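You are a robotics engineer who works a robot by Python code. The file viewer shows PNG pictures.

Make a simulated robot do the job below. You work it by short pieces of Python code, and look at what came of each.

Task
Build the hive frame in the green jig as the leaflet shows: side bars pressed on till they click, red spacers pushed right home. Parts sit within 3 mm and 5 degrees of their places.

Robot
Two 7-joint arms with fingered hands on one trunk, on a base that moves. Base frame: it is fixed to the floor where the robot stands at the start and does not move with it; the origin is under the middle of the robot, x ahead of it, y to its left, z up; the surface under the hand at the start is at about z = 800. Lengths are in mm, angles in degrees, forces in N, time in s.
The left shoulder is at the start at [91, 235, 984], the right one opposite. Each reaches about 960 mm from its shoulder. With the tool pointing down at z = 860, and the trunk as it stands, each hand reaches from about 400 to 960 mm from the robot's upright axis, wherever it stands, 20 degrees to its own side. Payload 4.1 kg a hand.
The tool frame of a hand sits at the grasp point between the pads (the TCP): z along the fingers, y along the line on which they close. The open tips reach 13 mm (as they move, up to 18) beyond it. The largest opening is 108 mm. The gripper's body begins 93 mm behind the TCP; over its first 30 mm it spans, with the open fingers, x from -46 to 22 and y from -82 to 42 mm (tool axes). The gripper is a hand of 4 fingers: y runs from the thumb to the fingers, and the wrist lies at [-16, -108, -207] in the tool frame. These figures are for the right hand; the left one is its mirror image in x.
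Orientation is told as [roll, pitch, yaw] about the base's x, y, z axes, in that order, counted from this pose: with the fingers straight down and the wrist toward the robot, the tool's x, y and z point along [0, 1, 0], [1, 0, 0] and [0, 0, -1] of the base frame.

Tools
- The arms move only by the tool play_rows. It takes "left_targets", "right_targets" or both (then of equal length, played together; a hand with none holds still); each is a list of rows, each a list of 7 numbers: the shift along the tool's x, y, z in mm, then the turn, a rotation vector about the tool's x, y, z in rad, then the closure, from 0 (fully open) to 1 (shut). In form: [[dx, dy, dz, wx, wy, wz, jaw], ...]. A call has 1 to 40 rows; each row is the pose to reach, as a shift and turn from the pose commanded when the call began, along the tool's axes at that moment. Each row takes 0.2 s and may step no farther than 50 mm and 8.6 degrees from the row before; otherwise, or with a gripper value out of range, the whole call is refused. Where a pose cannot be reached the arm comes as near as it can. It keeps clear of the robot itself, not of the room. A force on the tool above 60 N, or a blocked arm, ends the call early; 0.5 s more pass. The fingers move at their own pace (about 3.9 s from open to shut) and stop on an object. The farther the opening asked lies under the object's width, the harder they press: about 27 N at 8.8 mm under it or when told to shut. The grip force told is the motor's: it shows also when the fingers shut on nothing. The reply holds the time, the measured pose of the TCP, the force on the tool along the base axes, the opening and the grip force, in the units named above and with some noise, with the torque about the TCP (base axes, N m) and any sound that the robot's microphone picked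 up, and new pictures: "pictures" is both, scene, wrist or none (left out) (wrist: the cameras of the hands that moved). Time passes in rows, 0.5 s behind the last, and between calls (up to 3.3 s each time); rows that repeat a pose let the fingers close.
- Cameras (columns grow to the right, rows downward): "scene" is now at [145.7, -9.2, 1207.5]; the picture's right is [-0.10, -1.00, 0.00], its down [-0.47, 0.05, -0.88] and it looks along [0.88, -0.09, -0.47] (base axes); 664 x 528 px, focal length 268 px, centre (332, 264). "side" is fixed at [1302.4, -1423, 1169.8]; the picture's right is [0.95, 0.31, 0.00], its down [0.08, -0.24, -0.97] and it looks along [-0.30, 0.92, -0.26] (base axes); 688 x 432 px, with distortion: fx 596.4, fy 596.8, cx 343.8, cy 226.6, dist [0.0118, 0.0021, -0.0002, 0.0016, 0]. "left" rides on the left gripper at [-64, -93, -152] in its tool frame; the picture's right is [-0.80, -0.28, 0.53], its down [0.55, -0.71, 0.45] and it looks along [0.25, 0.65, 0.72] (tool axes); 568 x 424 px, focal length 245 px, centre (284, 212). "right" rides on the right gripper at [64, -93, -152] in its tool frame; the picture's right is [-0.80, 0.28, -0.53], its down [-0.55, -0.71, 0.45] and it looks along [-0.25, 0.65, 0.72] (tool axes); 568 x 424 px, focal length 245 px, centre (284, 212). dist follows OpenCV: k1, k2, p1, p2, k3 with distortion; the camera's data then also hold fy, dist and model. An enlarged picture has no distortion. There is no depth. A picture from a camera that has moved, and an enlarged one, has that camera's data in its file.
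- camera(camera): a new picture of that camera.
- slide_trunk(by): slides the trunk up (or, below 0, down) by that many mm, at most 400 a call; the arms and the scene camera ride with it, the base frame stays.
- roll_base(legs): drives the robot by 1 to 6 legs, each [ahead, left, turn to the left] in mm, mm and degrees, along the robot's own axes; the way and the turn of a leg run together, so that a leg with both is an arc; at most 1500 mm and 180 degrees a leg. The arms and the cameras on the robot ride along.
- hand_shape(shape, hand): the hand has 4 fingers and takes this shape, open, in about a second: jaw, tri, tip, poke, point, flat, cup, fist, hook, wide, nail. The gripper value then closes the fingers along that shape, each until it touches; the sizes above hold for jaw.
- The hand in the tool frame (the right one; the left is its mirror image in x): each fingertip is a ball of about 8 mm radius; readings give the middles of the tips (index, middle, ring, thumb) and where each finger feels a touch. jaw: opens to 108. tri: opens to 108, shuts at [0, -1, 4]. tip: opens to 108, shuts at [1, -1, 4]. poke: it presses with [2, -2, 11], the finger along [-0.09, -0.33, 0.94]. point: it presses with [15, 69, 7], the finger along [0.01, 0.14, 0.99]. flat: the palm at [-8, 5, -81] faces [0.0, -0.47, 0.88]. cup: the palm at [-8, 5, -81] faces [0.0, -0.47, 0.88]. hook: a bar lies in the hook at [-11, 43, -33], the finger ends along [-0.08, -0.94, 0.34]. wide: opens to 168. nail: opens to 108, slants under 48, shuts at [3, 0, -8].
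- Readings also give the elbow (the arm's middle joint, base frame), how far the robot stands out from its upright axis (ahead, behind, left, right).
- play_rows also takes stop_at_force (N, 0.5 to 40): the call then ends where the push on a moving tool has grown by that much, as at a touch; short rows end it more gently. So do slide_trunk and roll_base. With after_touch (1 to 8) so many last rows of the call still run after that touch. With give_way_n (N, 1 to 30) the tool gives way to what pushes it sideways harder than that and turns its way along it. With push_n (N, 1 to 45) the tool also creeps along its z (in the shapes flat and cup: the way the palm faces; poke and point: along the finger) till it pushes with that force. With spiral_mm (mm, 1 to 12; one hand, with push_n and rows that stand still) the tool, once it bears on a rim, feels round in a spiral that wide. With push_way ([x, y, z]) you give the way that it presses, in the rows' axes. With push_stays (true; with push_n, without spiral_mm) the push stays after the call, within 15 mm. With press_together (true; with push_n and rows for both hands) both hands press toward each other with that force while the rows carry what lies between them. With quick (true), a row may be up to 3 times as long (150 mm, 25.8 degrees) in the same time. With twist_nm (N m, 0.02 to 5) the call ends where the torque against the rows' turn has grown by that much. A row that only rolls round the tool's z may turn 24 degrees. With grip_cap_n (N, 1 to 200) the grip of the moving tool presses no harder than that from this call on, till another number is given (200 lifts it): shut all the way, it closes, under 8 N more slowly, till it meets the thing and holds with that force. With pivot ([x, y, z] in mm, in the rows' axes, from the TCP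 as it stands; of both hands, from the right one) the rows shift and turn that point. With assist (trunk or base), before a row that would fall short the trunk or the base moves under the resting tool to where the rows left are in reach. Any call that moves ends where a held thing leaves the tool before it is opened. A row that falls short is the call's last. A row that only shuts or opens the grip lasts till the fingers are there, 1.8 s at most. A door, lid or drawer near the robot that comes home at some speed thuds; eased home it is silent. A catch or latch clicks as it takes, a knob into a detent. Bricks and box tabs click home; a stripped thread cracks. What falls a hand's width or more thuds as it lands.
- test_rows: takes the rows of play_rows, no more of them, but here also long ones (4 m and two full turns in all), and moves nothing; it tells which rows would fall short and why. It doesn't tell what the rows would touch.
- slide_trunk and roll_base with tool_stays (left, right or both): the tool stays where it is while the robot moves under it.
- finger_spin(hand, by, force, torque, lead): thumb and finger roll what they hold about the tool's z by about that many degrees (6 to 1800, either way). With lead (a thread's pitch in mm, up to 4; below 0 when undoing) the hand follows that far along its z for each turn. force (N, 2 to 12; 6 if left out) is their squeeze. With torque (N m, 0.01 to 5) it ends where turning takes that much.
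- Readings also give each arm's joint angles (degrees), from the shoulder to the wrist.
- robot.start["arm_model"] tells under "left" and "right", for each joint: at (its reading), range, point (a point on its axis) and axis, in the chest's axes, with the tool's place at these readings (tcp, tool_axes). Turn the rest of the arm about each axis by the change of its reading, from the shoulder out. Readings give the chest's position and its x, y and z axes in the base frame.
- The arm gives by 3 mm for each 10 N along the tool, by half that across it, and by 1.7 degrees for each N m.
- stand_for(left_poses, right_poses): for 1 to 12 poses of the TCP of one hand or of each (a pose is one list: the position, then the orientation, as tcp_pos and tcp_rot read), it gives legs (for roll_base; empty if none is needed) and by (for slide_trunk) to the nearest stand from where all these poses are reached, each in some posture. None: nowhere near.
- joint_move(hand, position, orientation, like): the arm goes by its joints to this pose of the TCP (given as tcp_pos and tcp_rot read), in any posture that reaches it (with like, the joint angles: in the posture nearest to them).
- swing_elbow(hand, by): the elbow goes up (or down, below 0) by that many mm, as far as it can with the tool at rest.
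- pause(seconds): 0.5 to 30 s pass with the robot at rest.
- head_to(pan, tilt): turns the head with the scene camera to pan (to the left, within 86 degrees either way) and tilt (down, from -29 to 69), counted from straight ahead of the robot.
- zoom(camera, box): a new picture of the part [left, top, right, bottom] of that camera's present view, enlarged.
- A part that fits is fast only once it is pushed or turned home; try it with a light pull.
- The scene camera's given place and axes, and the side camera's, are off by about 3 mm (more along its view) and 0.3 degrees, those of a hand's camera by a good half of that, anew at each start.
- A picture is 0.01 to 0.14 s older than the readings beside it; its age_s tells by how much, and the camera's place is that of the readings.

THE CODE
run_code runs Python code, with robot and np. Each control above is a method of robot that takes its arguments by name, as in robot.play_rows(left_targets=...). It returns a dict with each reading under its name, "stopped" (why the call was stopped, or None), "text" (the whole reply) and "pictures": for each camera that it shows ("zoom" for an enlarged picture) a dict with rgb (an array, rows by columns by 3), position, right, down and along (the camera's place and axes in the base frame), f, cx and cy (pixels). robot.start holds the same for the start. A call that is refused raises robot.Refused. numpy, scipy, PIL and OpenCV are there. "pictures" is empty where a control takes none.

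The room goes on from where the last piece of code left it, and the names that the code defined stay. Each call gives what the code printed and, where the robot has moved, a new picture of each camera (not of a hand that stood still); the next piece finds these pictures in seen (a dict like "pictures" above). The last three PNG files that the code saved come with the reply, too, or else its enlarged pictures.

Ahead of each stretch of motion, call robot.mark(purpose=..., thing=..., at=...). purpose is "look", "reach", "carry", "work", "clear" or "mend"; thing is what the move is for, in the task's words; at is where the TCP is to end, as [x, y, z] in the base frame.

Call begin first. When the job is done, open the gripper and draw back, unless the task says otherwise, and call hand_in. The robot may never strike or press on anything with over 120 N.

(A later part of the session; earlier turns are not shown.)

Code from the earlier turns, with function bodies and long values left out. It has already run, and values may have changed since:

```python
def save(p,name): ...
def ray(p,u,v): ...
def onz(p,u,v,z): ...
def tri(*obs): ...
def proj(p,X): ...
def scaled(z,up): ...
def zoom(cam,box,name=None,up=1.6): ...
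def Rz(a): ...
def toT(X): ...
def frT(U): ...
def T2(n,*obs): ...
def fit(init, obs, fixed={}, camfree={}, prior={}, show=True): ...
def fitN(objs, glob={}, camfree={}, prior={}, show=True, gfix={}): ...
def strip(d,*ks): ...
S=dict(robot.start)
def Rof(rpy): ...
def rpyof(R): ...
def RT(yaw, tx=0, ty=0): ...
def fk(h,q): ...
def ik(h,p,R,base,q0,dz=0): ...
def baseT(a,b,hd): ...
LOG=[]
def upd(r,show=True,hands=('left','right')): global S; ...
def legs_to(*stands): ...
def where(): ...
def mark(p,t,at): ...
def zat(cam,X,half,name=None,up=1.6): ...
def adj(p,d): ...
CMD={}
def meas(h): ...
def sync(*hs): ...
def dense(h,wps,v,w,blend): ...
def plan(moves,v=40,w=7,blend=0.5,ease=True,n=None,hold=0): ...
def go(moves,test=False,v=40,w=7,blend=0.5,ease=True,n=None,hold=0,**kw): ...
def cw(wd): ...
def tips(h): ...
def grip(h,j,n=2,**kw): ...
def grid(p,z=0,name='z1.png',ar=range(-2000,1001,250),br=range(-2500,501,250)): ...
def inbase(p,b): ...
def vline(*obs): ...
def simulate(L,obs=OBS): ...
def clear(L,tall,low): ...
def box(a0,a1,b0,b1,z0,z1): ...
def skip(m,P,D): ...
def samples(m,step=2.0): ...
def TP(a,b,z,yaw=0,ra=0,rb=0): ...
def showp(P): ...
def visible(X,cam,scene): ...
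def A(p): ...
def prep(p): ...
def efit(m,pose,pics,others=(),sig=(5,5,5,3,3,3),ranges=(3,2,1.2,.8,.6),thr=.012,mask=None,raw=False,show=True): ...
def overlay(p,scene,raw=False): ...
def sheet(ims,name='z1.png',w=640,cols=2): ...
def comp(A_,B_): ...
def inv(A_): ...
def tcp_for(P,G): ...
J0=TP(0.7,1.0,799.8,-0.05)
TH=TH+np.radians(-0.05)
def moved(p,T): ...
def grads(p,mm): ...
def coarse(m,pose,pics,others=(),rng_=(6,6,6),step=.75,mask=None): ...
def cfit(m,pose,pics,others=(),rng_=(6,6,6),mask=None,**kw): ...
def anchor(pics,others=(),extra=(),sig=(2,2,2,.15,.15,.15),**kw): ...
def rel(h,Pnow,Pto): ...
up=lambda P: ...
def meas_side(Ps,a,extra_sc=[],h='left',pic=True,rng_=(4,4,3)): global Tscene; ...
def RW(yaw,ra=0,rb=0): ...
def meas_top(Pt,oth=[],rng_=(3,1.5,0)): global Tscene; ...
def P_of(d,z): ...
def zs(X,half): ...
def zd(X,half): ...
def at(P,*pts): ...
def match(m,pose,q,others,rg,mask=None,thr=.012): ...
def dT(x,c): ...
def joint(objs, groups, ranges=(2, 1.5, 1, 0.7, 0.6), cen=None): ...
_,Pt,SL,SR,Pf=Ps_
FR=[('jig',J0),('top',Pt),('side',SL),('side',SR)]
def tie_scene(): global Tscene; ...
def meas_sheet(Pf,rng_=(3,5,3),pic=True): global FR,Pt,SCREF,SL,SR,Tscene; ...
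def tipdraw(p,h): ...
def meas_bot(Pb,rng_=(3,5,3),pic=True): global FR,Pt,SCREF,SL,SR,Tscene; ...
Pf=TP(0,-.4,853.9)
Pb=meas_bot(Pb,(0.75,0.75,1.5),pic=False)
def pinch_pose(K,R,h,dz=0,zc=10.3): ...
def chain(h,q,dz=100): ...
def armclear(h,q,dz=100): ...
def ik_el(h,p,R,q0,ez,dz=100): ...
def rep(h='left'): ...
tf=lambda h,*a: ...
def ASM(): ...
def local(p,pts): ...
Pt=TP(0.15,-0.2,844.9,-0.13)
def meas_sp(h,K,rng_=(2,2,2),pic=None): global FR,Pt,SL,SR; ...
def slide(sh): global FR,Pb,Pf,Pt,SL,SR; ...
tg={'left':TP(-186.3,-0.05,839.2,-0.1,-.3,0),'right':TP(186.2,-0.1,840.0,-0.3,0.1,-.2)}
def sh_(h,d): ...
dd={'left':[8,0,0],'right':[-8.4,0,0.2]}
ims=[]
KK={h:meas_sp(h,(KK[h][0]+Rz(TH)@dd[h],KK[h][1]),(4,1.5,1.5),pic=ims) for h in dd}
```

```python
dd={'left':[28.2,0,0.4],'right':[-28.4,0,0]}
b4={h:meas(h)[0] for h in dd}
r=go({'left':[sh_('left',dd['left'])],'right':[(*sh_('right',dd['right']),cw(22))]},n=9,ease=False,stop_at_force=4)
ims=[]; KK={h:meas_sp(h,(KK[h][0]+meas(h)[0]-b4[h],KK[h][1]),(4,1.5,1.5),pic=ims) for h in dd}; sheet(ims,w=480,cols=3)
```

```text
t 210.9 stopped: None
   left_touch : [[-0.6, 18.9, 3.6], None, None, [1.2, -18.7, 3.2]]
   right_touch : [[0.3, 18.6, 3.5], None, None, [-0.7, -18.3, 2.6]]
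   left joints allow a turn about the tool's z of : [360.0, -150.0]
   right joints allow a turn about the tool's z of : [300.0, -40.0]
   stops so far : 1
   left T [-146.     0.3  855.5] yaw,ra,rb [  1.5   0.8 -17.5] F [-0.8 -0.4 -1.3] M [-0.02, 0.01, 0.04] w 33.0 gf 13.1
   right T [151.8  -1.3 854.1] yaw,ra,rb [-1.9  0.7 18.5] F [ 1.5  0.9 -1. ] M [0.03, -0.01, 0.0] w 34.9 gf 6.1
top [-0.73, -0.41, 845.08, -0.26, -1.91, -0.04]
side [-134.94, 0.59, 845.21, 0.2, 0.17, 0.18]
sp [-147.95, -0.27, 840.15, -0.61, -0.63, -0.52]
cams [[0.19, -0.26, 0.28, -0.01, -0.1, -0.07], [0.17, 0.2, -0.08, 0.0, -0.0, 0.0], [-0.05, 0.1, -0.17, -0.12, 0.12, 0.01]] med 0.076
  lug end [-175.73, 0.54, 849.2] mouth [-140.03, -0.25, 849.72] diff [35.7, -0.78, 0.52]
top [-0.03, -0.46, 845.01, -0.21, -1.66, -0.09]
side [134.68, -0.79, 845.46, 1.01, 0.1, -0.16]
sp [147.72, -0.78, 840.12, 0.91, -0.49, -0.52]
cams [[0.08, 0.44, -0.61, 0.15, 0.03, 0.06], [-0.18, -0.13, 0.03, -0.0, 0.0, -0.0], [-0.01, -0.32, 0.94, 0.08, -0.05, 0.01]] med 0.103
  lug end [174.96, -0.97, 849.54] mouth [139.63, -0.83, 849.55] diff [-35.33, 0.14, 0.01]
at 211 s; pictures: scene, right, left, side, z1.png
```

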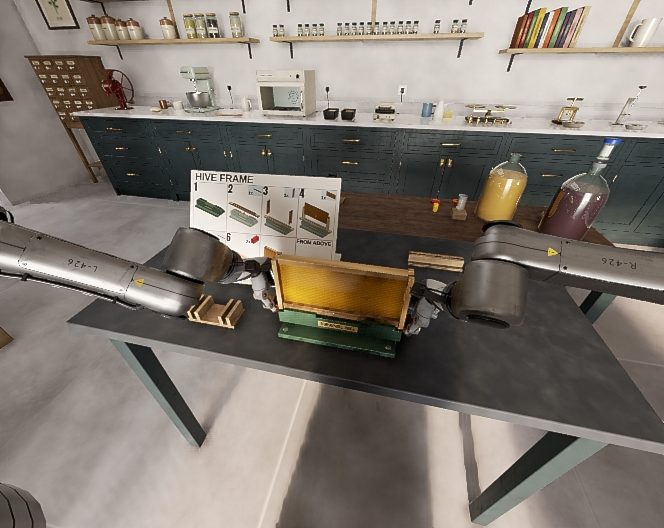

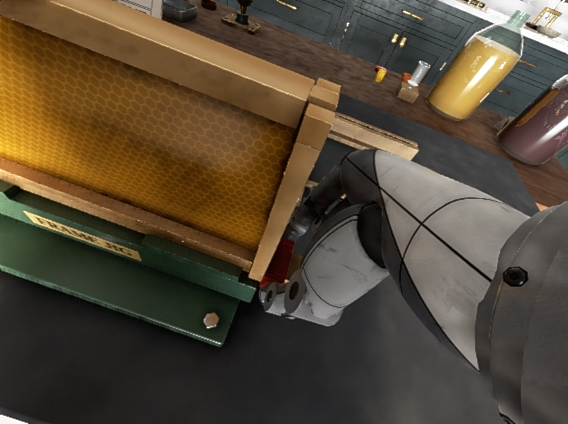

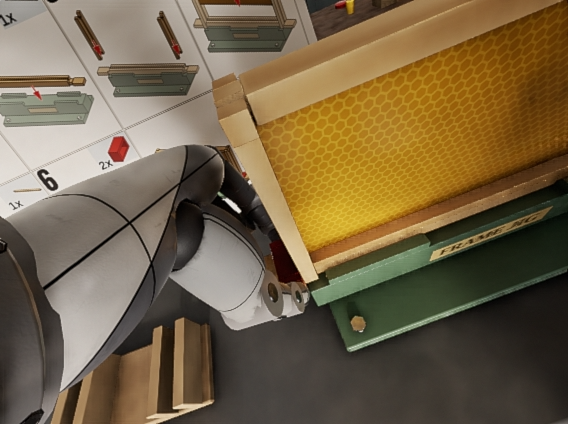

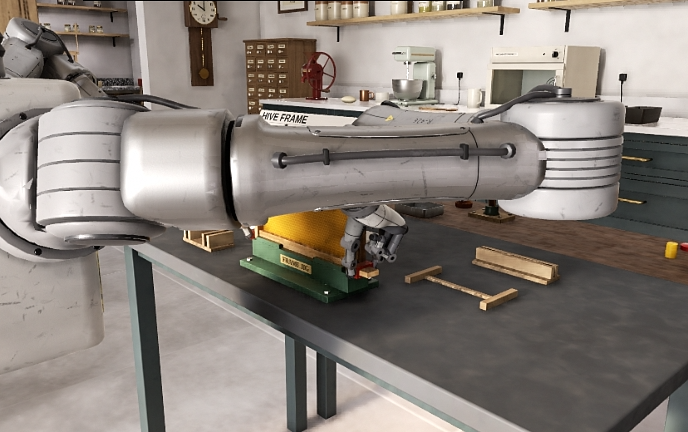

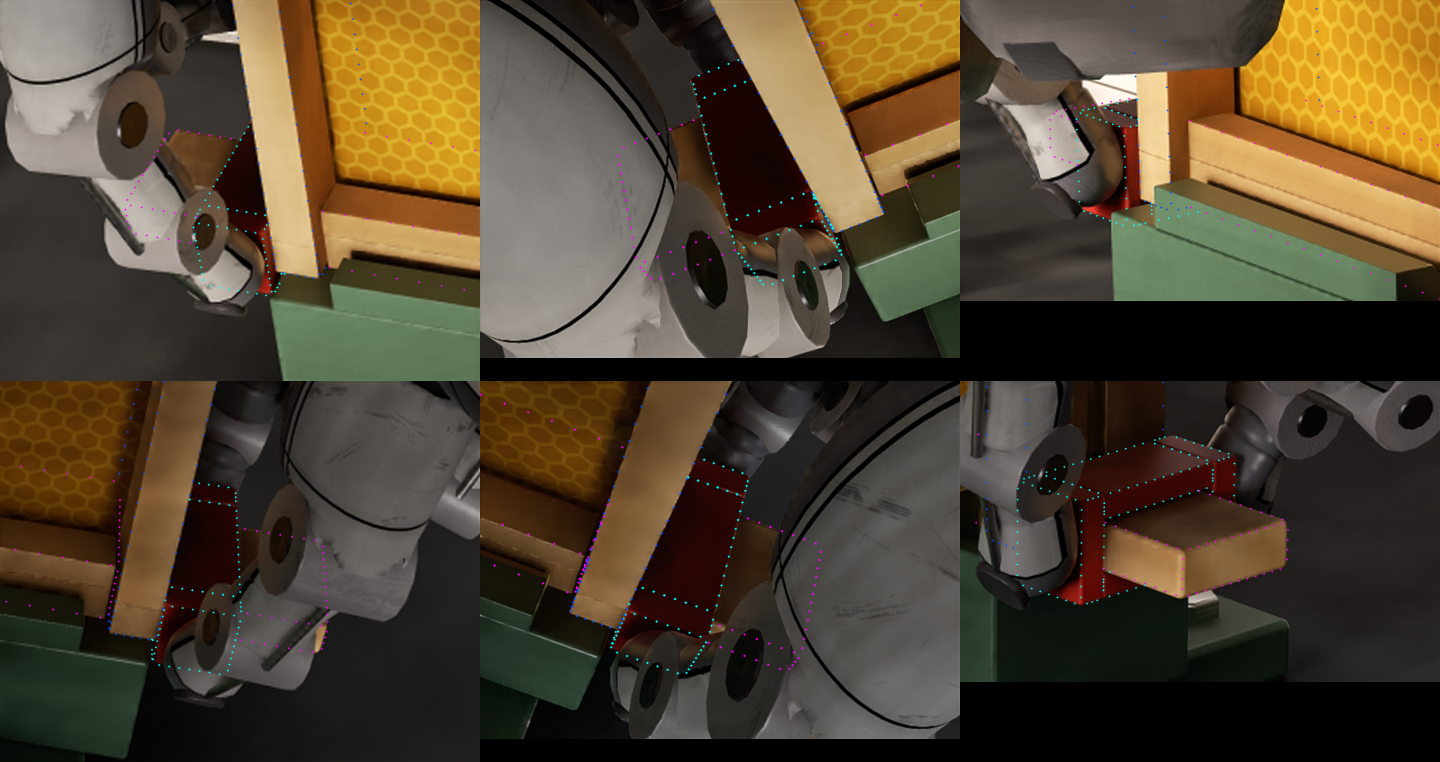

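```python
dd={'left':[2.0,0,-0.3],'right':[-2.4,0,-0.3]}
r=go({h:[sh_(h,dd[h])] for h in dd},n=3,ease=False,stop_at_force=7)
ims=[]; KK={h:meas_sp(h,KK[h],(1.5,1,1),pic=ims) for h in dd}; sheet([ims[0],ims[5]],w=560)
```

```text
t 212.1 stopped: None
   left_touch : [[0.0, 19.0, 4.0], None, None, [0.7, -18.7, 2.3]]
   right_touch : [[1.3, 18.2, 4.0], None, None, [-1.1, -20.3, 3.4]]
   left joints allow a turn about the tool's z of : [360.0, -150.0]
   right joints allow a turn about the tool's z of : [300.0, -40.0]
   stops so far : 1
   left T [-145.7   -1.2  855.1] yaw,ra,rb [  1.5   0.8 -17.5] F [-4.9  0.1 -0.2] M [0.0, 0.04, -0.02] w 32.9 gf 13.1
   right T [151.3  -1.2 853.7] yaw,ra,rb [-1.9  0.6 18.5] F [ 4.5  0.6 -0.6] M [-0.03, -0.02, 0.02] w 35.5 gf 12.8
top [0.44, -0.35, 845.06, -0.38, -1.68, -0.11]
side [-134.5, 0.57, 845.27, 0.23, 0.21, 0.26]
sp [-147.35, -0.28, 839.95, -0.71, -0.75, -1.12]
cams [[0.24, -0.46, 0.63, -0.04, 0.0, -0.02], [0.17, 0.21, -0.09, 0.0, -0.0, 0.0], [0.17, 0.03, 0.07, -0.08, 0.12, -0.01]] med 0.085
  lug end [-174.57, 0.92, 848.94] mouth [-139.53, -0.25, 849.6] diff [35.03, -1.17, 0.66]
top [0.63, -0.34, 844.94, -0.28, -1.49, -0.12]
side [135.2, -0.78, 845.39, 0.93, 0.25, -0.12]
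sp [148.01, -1.08, 840.13, 1.06, -0.54, 0.1]
cams [[0.16, 0.72, -1.0, 0.09, 0.06, 0.03], [-0.19, -0.14, 0.06, 0.0, 0.0, -0.0], [0.05, -0.33, 0.92, 0.0, -0.03, -0.03]] med 0.099
  lug end [175.62, -1.09, 849.57] mouth [140.02, -1.14, 849.65] diff [-35.59, -0.05, 0.08]
at 212 s; pictures: scene, side, z1.png
```

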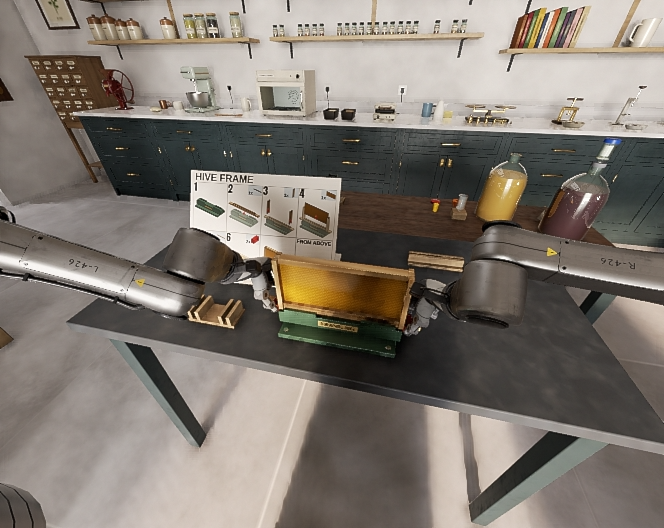

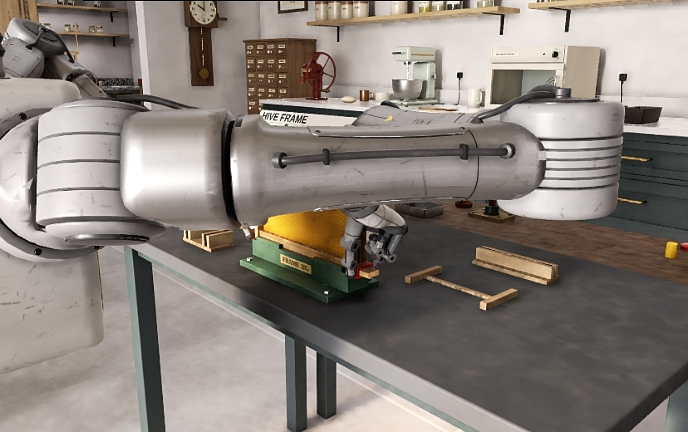

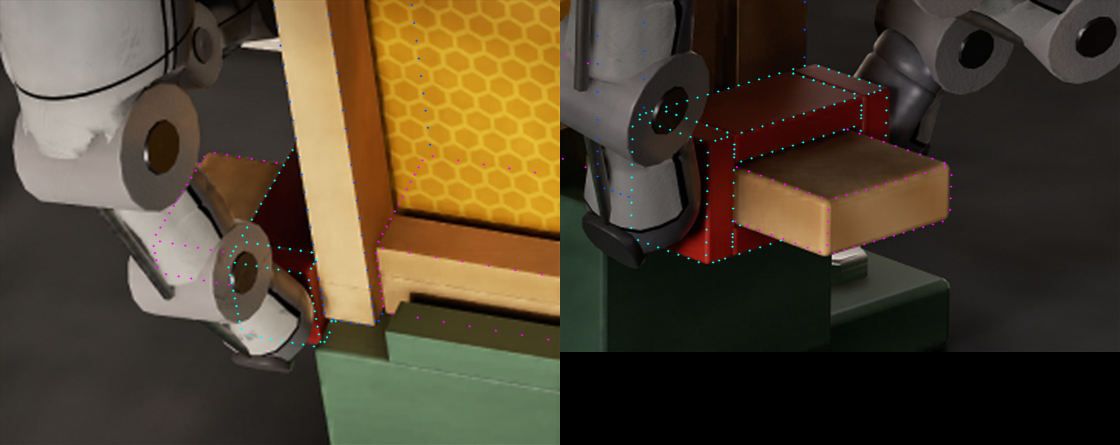

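```python
mark('clear','red spacers',frT([290,-50,1010]))
r=go({'left':[(*sh_('left',[-.8,0,0]),cw(60))],'right':[(*sh_('right',[.8,0,0]),cw(60))]},n=1,ease=False,hold=5)
print(S['left_fingertips'],S['right_fingertips'])
if min(S['left_grip_width'],S['right_grip_width'])>50:
    sync()
    mv={'left':[sh_('left',[-30,0,50]),(frT([-290,-50,1040]),RT(-10,0,-8),cw(85))],'right':[sh_('right',[30,0,50]),(frT([290,-50,1040]),RT(5,0,8),cw(85))]}
    go(mv,test=True)
    r=go(mv)
```

```text
t 214.6 stopped: None
   left_mean force : [0.07, -0.15, 0.26]
   right_mean force : [-0.25, 0.12, 0.18]
   left joints allow a turn about the tool's z of : [360.0, -150.0]
   right joints allow a turn about the tool's z of : [300.0, -40.0]
   stops so far : 1
   left T [-145.1   -0.4  855.3] yaw,ra,rb [  1.5   0.8 -17.5] F [-0.4  0.5 -0.8] M [0.02, 0.0, 0.01] w 62.5 gf 0.0
   right T [148.9  -2.  853.8] yaw,ra,rb [-1.9  0.6 18.5] F [-0.   0.4  0.1] M [-0.05, -0.02, -0.01] w 61.3 gf 0.0
[[0.6, 36.7, 3.9], [8.7, -4.1, -50.7], [27.2, -7.9, -59.7], [4.1, -39.2, 3.2]] [[0.7, 37.0, 4.3], [-9.2, -4.0, -50.8], [-27.4, -7.2, -60.0], [-4.3, -38.6, 3.2]]
9 every row is in reach
left fingertips at the last pose, as now bent (base frame): [[672.0, -325.0, 1037.0], [634.0, -346.0, 1090.0], [616.0, -337.0, 1097.0], [620.0, -381.0, 1038.0]]
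right fingertips at the last pose, as now bent (base frame): [[1165.0, -609.0, 1036.0], [1163.0, -653.0, 1090.0], [1179.0, -664.0, 1096.0], [1138.0, -678.0, 1037.0]]
t 216.8 stopped: None
   left joints allow a turn about the tool's z of : [200.0, -160.0]
   right joints allow a turn about the tool's z of : [320.0, -30.0]
   stops so far : 1
   left T [-288.6  -52.5 1041.3] yaw,ra,rb [-9.6 -1.3 -7.9] F [-0.6  0.   0.2] M [-0.02, -0.01, -0.03] w 87.1 gf 0.0
   right T [ 290.7  -49.6 1040.4] yaw,ra,rb [ 5.4 -0.9  8.1] F [-0.   0.7  0.6] M [0.02, -0.03, -0.02] w 86.6 gf 0.0
at 217 s; pictures: scene, right, left, side
```

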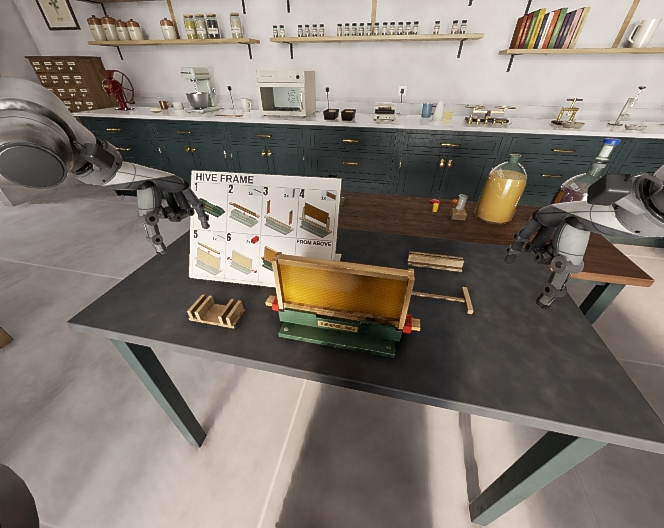

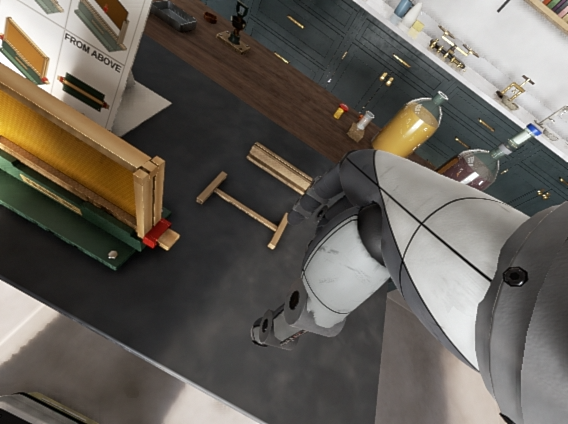

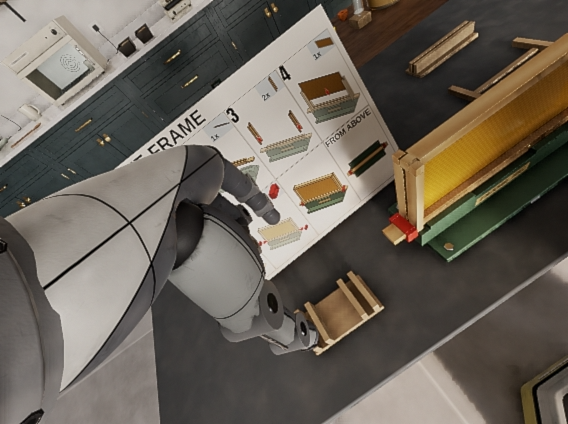

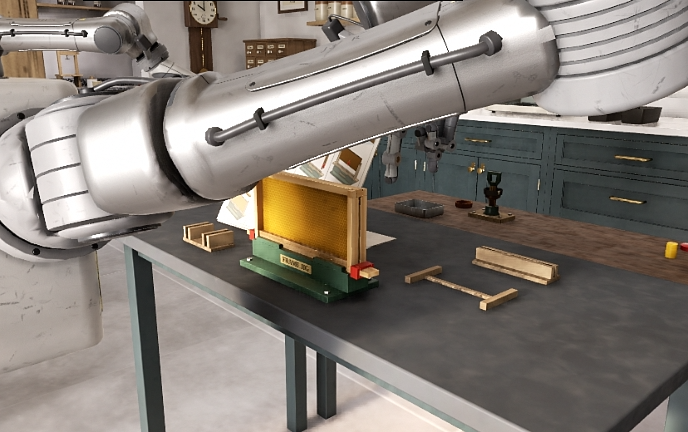

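```python
Pt=TP(0.3,-.3,844.9,-.2)
ims=[]; KK={h:meas_sp(h,KK[h],(2,1,1),pic=ims) for h in dd}; sheet(ims,w=480,cols=3)
p1=zs(frT([[-180,0,840],[180,0,840],[-140,0,985],[140,0,985]]),12); p2=zd(frT([[-175,0,830],[175,0,830],[-140,0,985],[140,0,985]]),10)
p3=zat('right',frT([138,0,975]),25); p4=zat('left',frT([-138,0,975]),25)
efit('bot',Pb,[zd(frT([s*125,0,978]),28) for s in(-1,1)],others=FR,sig=(.3,.3,2,1,1,.2),ranges=(1.5,1,.6))
sheet([p1['rgb'],p2['rgb'],p4['rgb'],p3['rgb']],'z2.png')
print([(l['t'],l['heard']) for l in LOG if l.get('heard')])
```

```text
top [0.75, 0.01, 845.37, -0.27, -0.5, -0.15]
side [-134.53, 0.61, 845.14, 0.09, 0.2, 0.26]
sp [-148.22, 0.71, 839.16, -0.45, -0.8, 0.81]
cams [[0.55, -1.03, 1.41, 0.07, 0.01, -0.1], [0.15, 0.18, -0.09, 0.0, -0.0, 0.0], [-0.05, -0.32, 1.04, -0.08, 0.34, 0.1]] med 0.093
  lug end [-174.26, 0.88, 849.16] mouth [-140.09, 0.78, 848.54] diff [34.17, -0.11, -0.62]
top [0.16, 0.05, 845.12, -0.3, -0.72, 0.05]
side [135.28, -0.61, 845.22, 1.3, 0.48, -0.09]
sp [148.01, -0.9, 839.64, 1.12, -0.66, 2.34]
cams [[0.09, -0.82, 0.86, 0.07, 0.12, 0.03], [-0.15, -0.11, 0.01, 0.0, 0.0, -0.0], [-0.13, -0.03, 0.56, 0.08, -0.35, 0.03]] med 0.099
  lug end [175.16, -0.82, 849.24] mouth [140.41, -0.94, 849.46] diff [-34.75, -0.13, 0.22]
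bot [0.13, 0.31, 971.97, -0.18, 0.12, -0.09] n [33, 77] med 0.06
[(113.3, 'snap'), (134.9, 'snap')]
at 217 s; pictures: z1.png, z2.png
```

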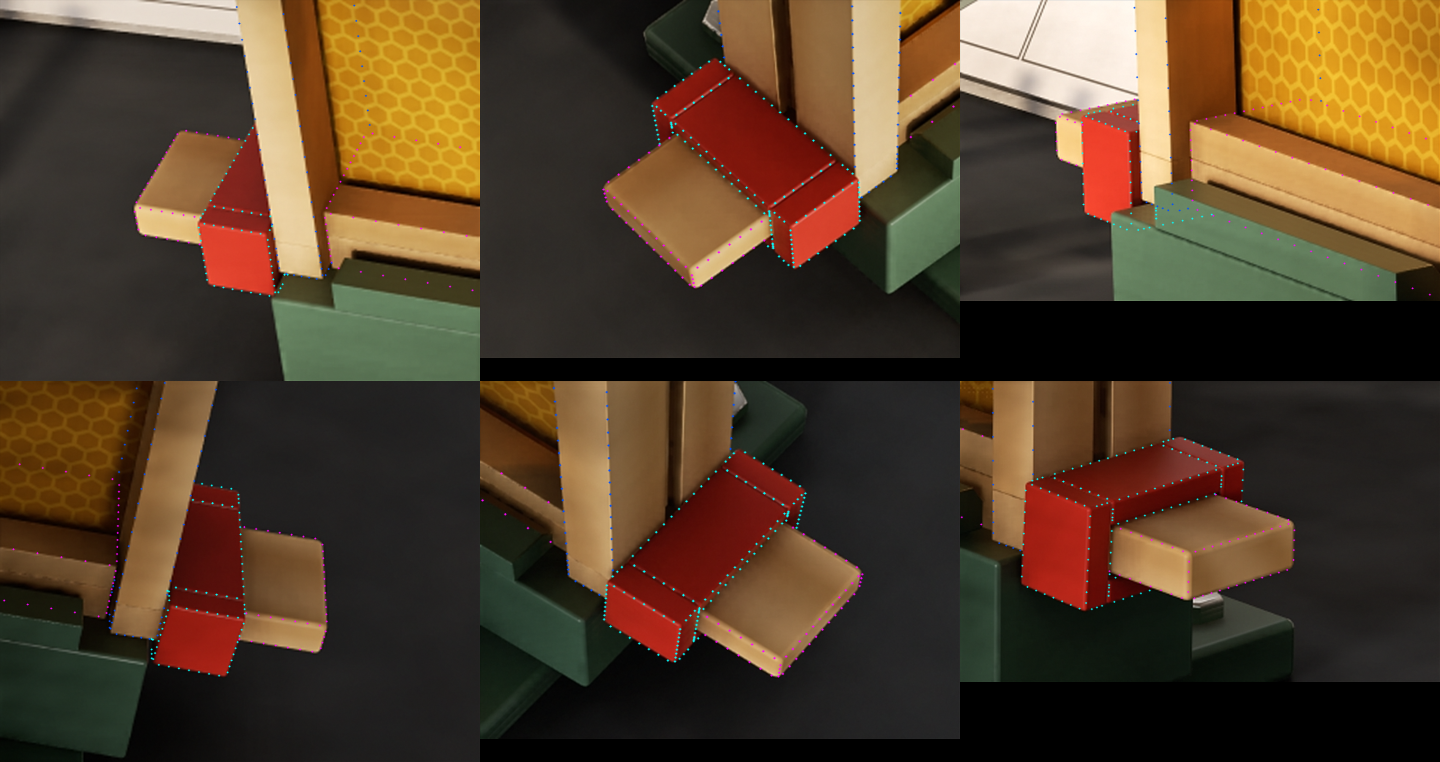

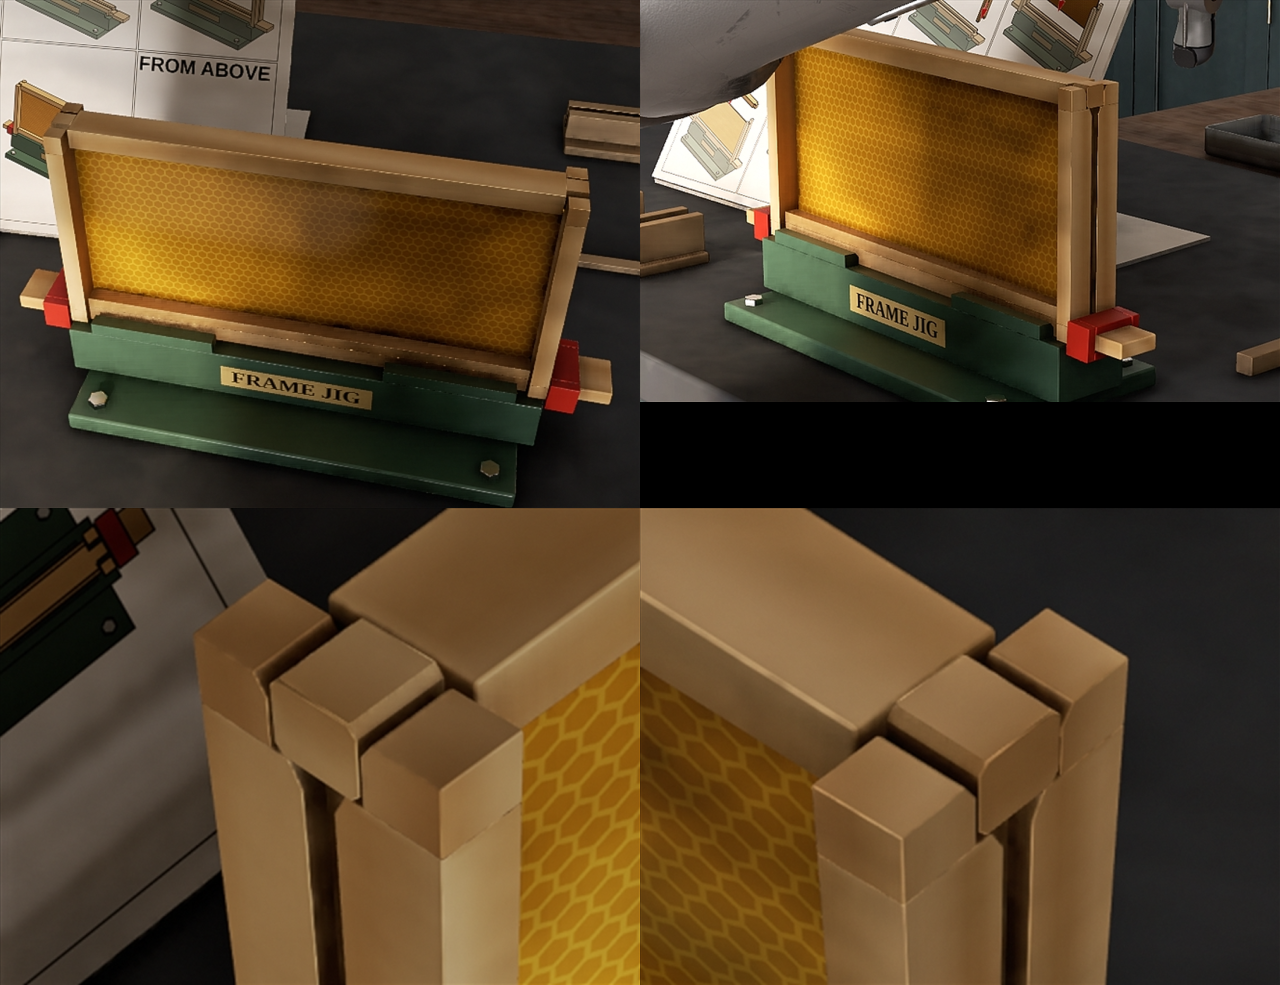

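Request:
hand_in()

```text
Handed in.
```

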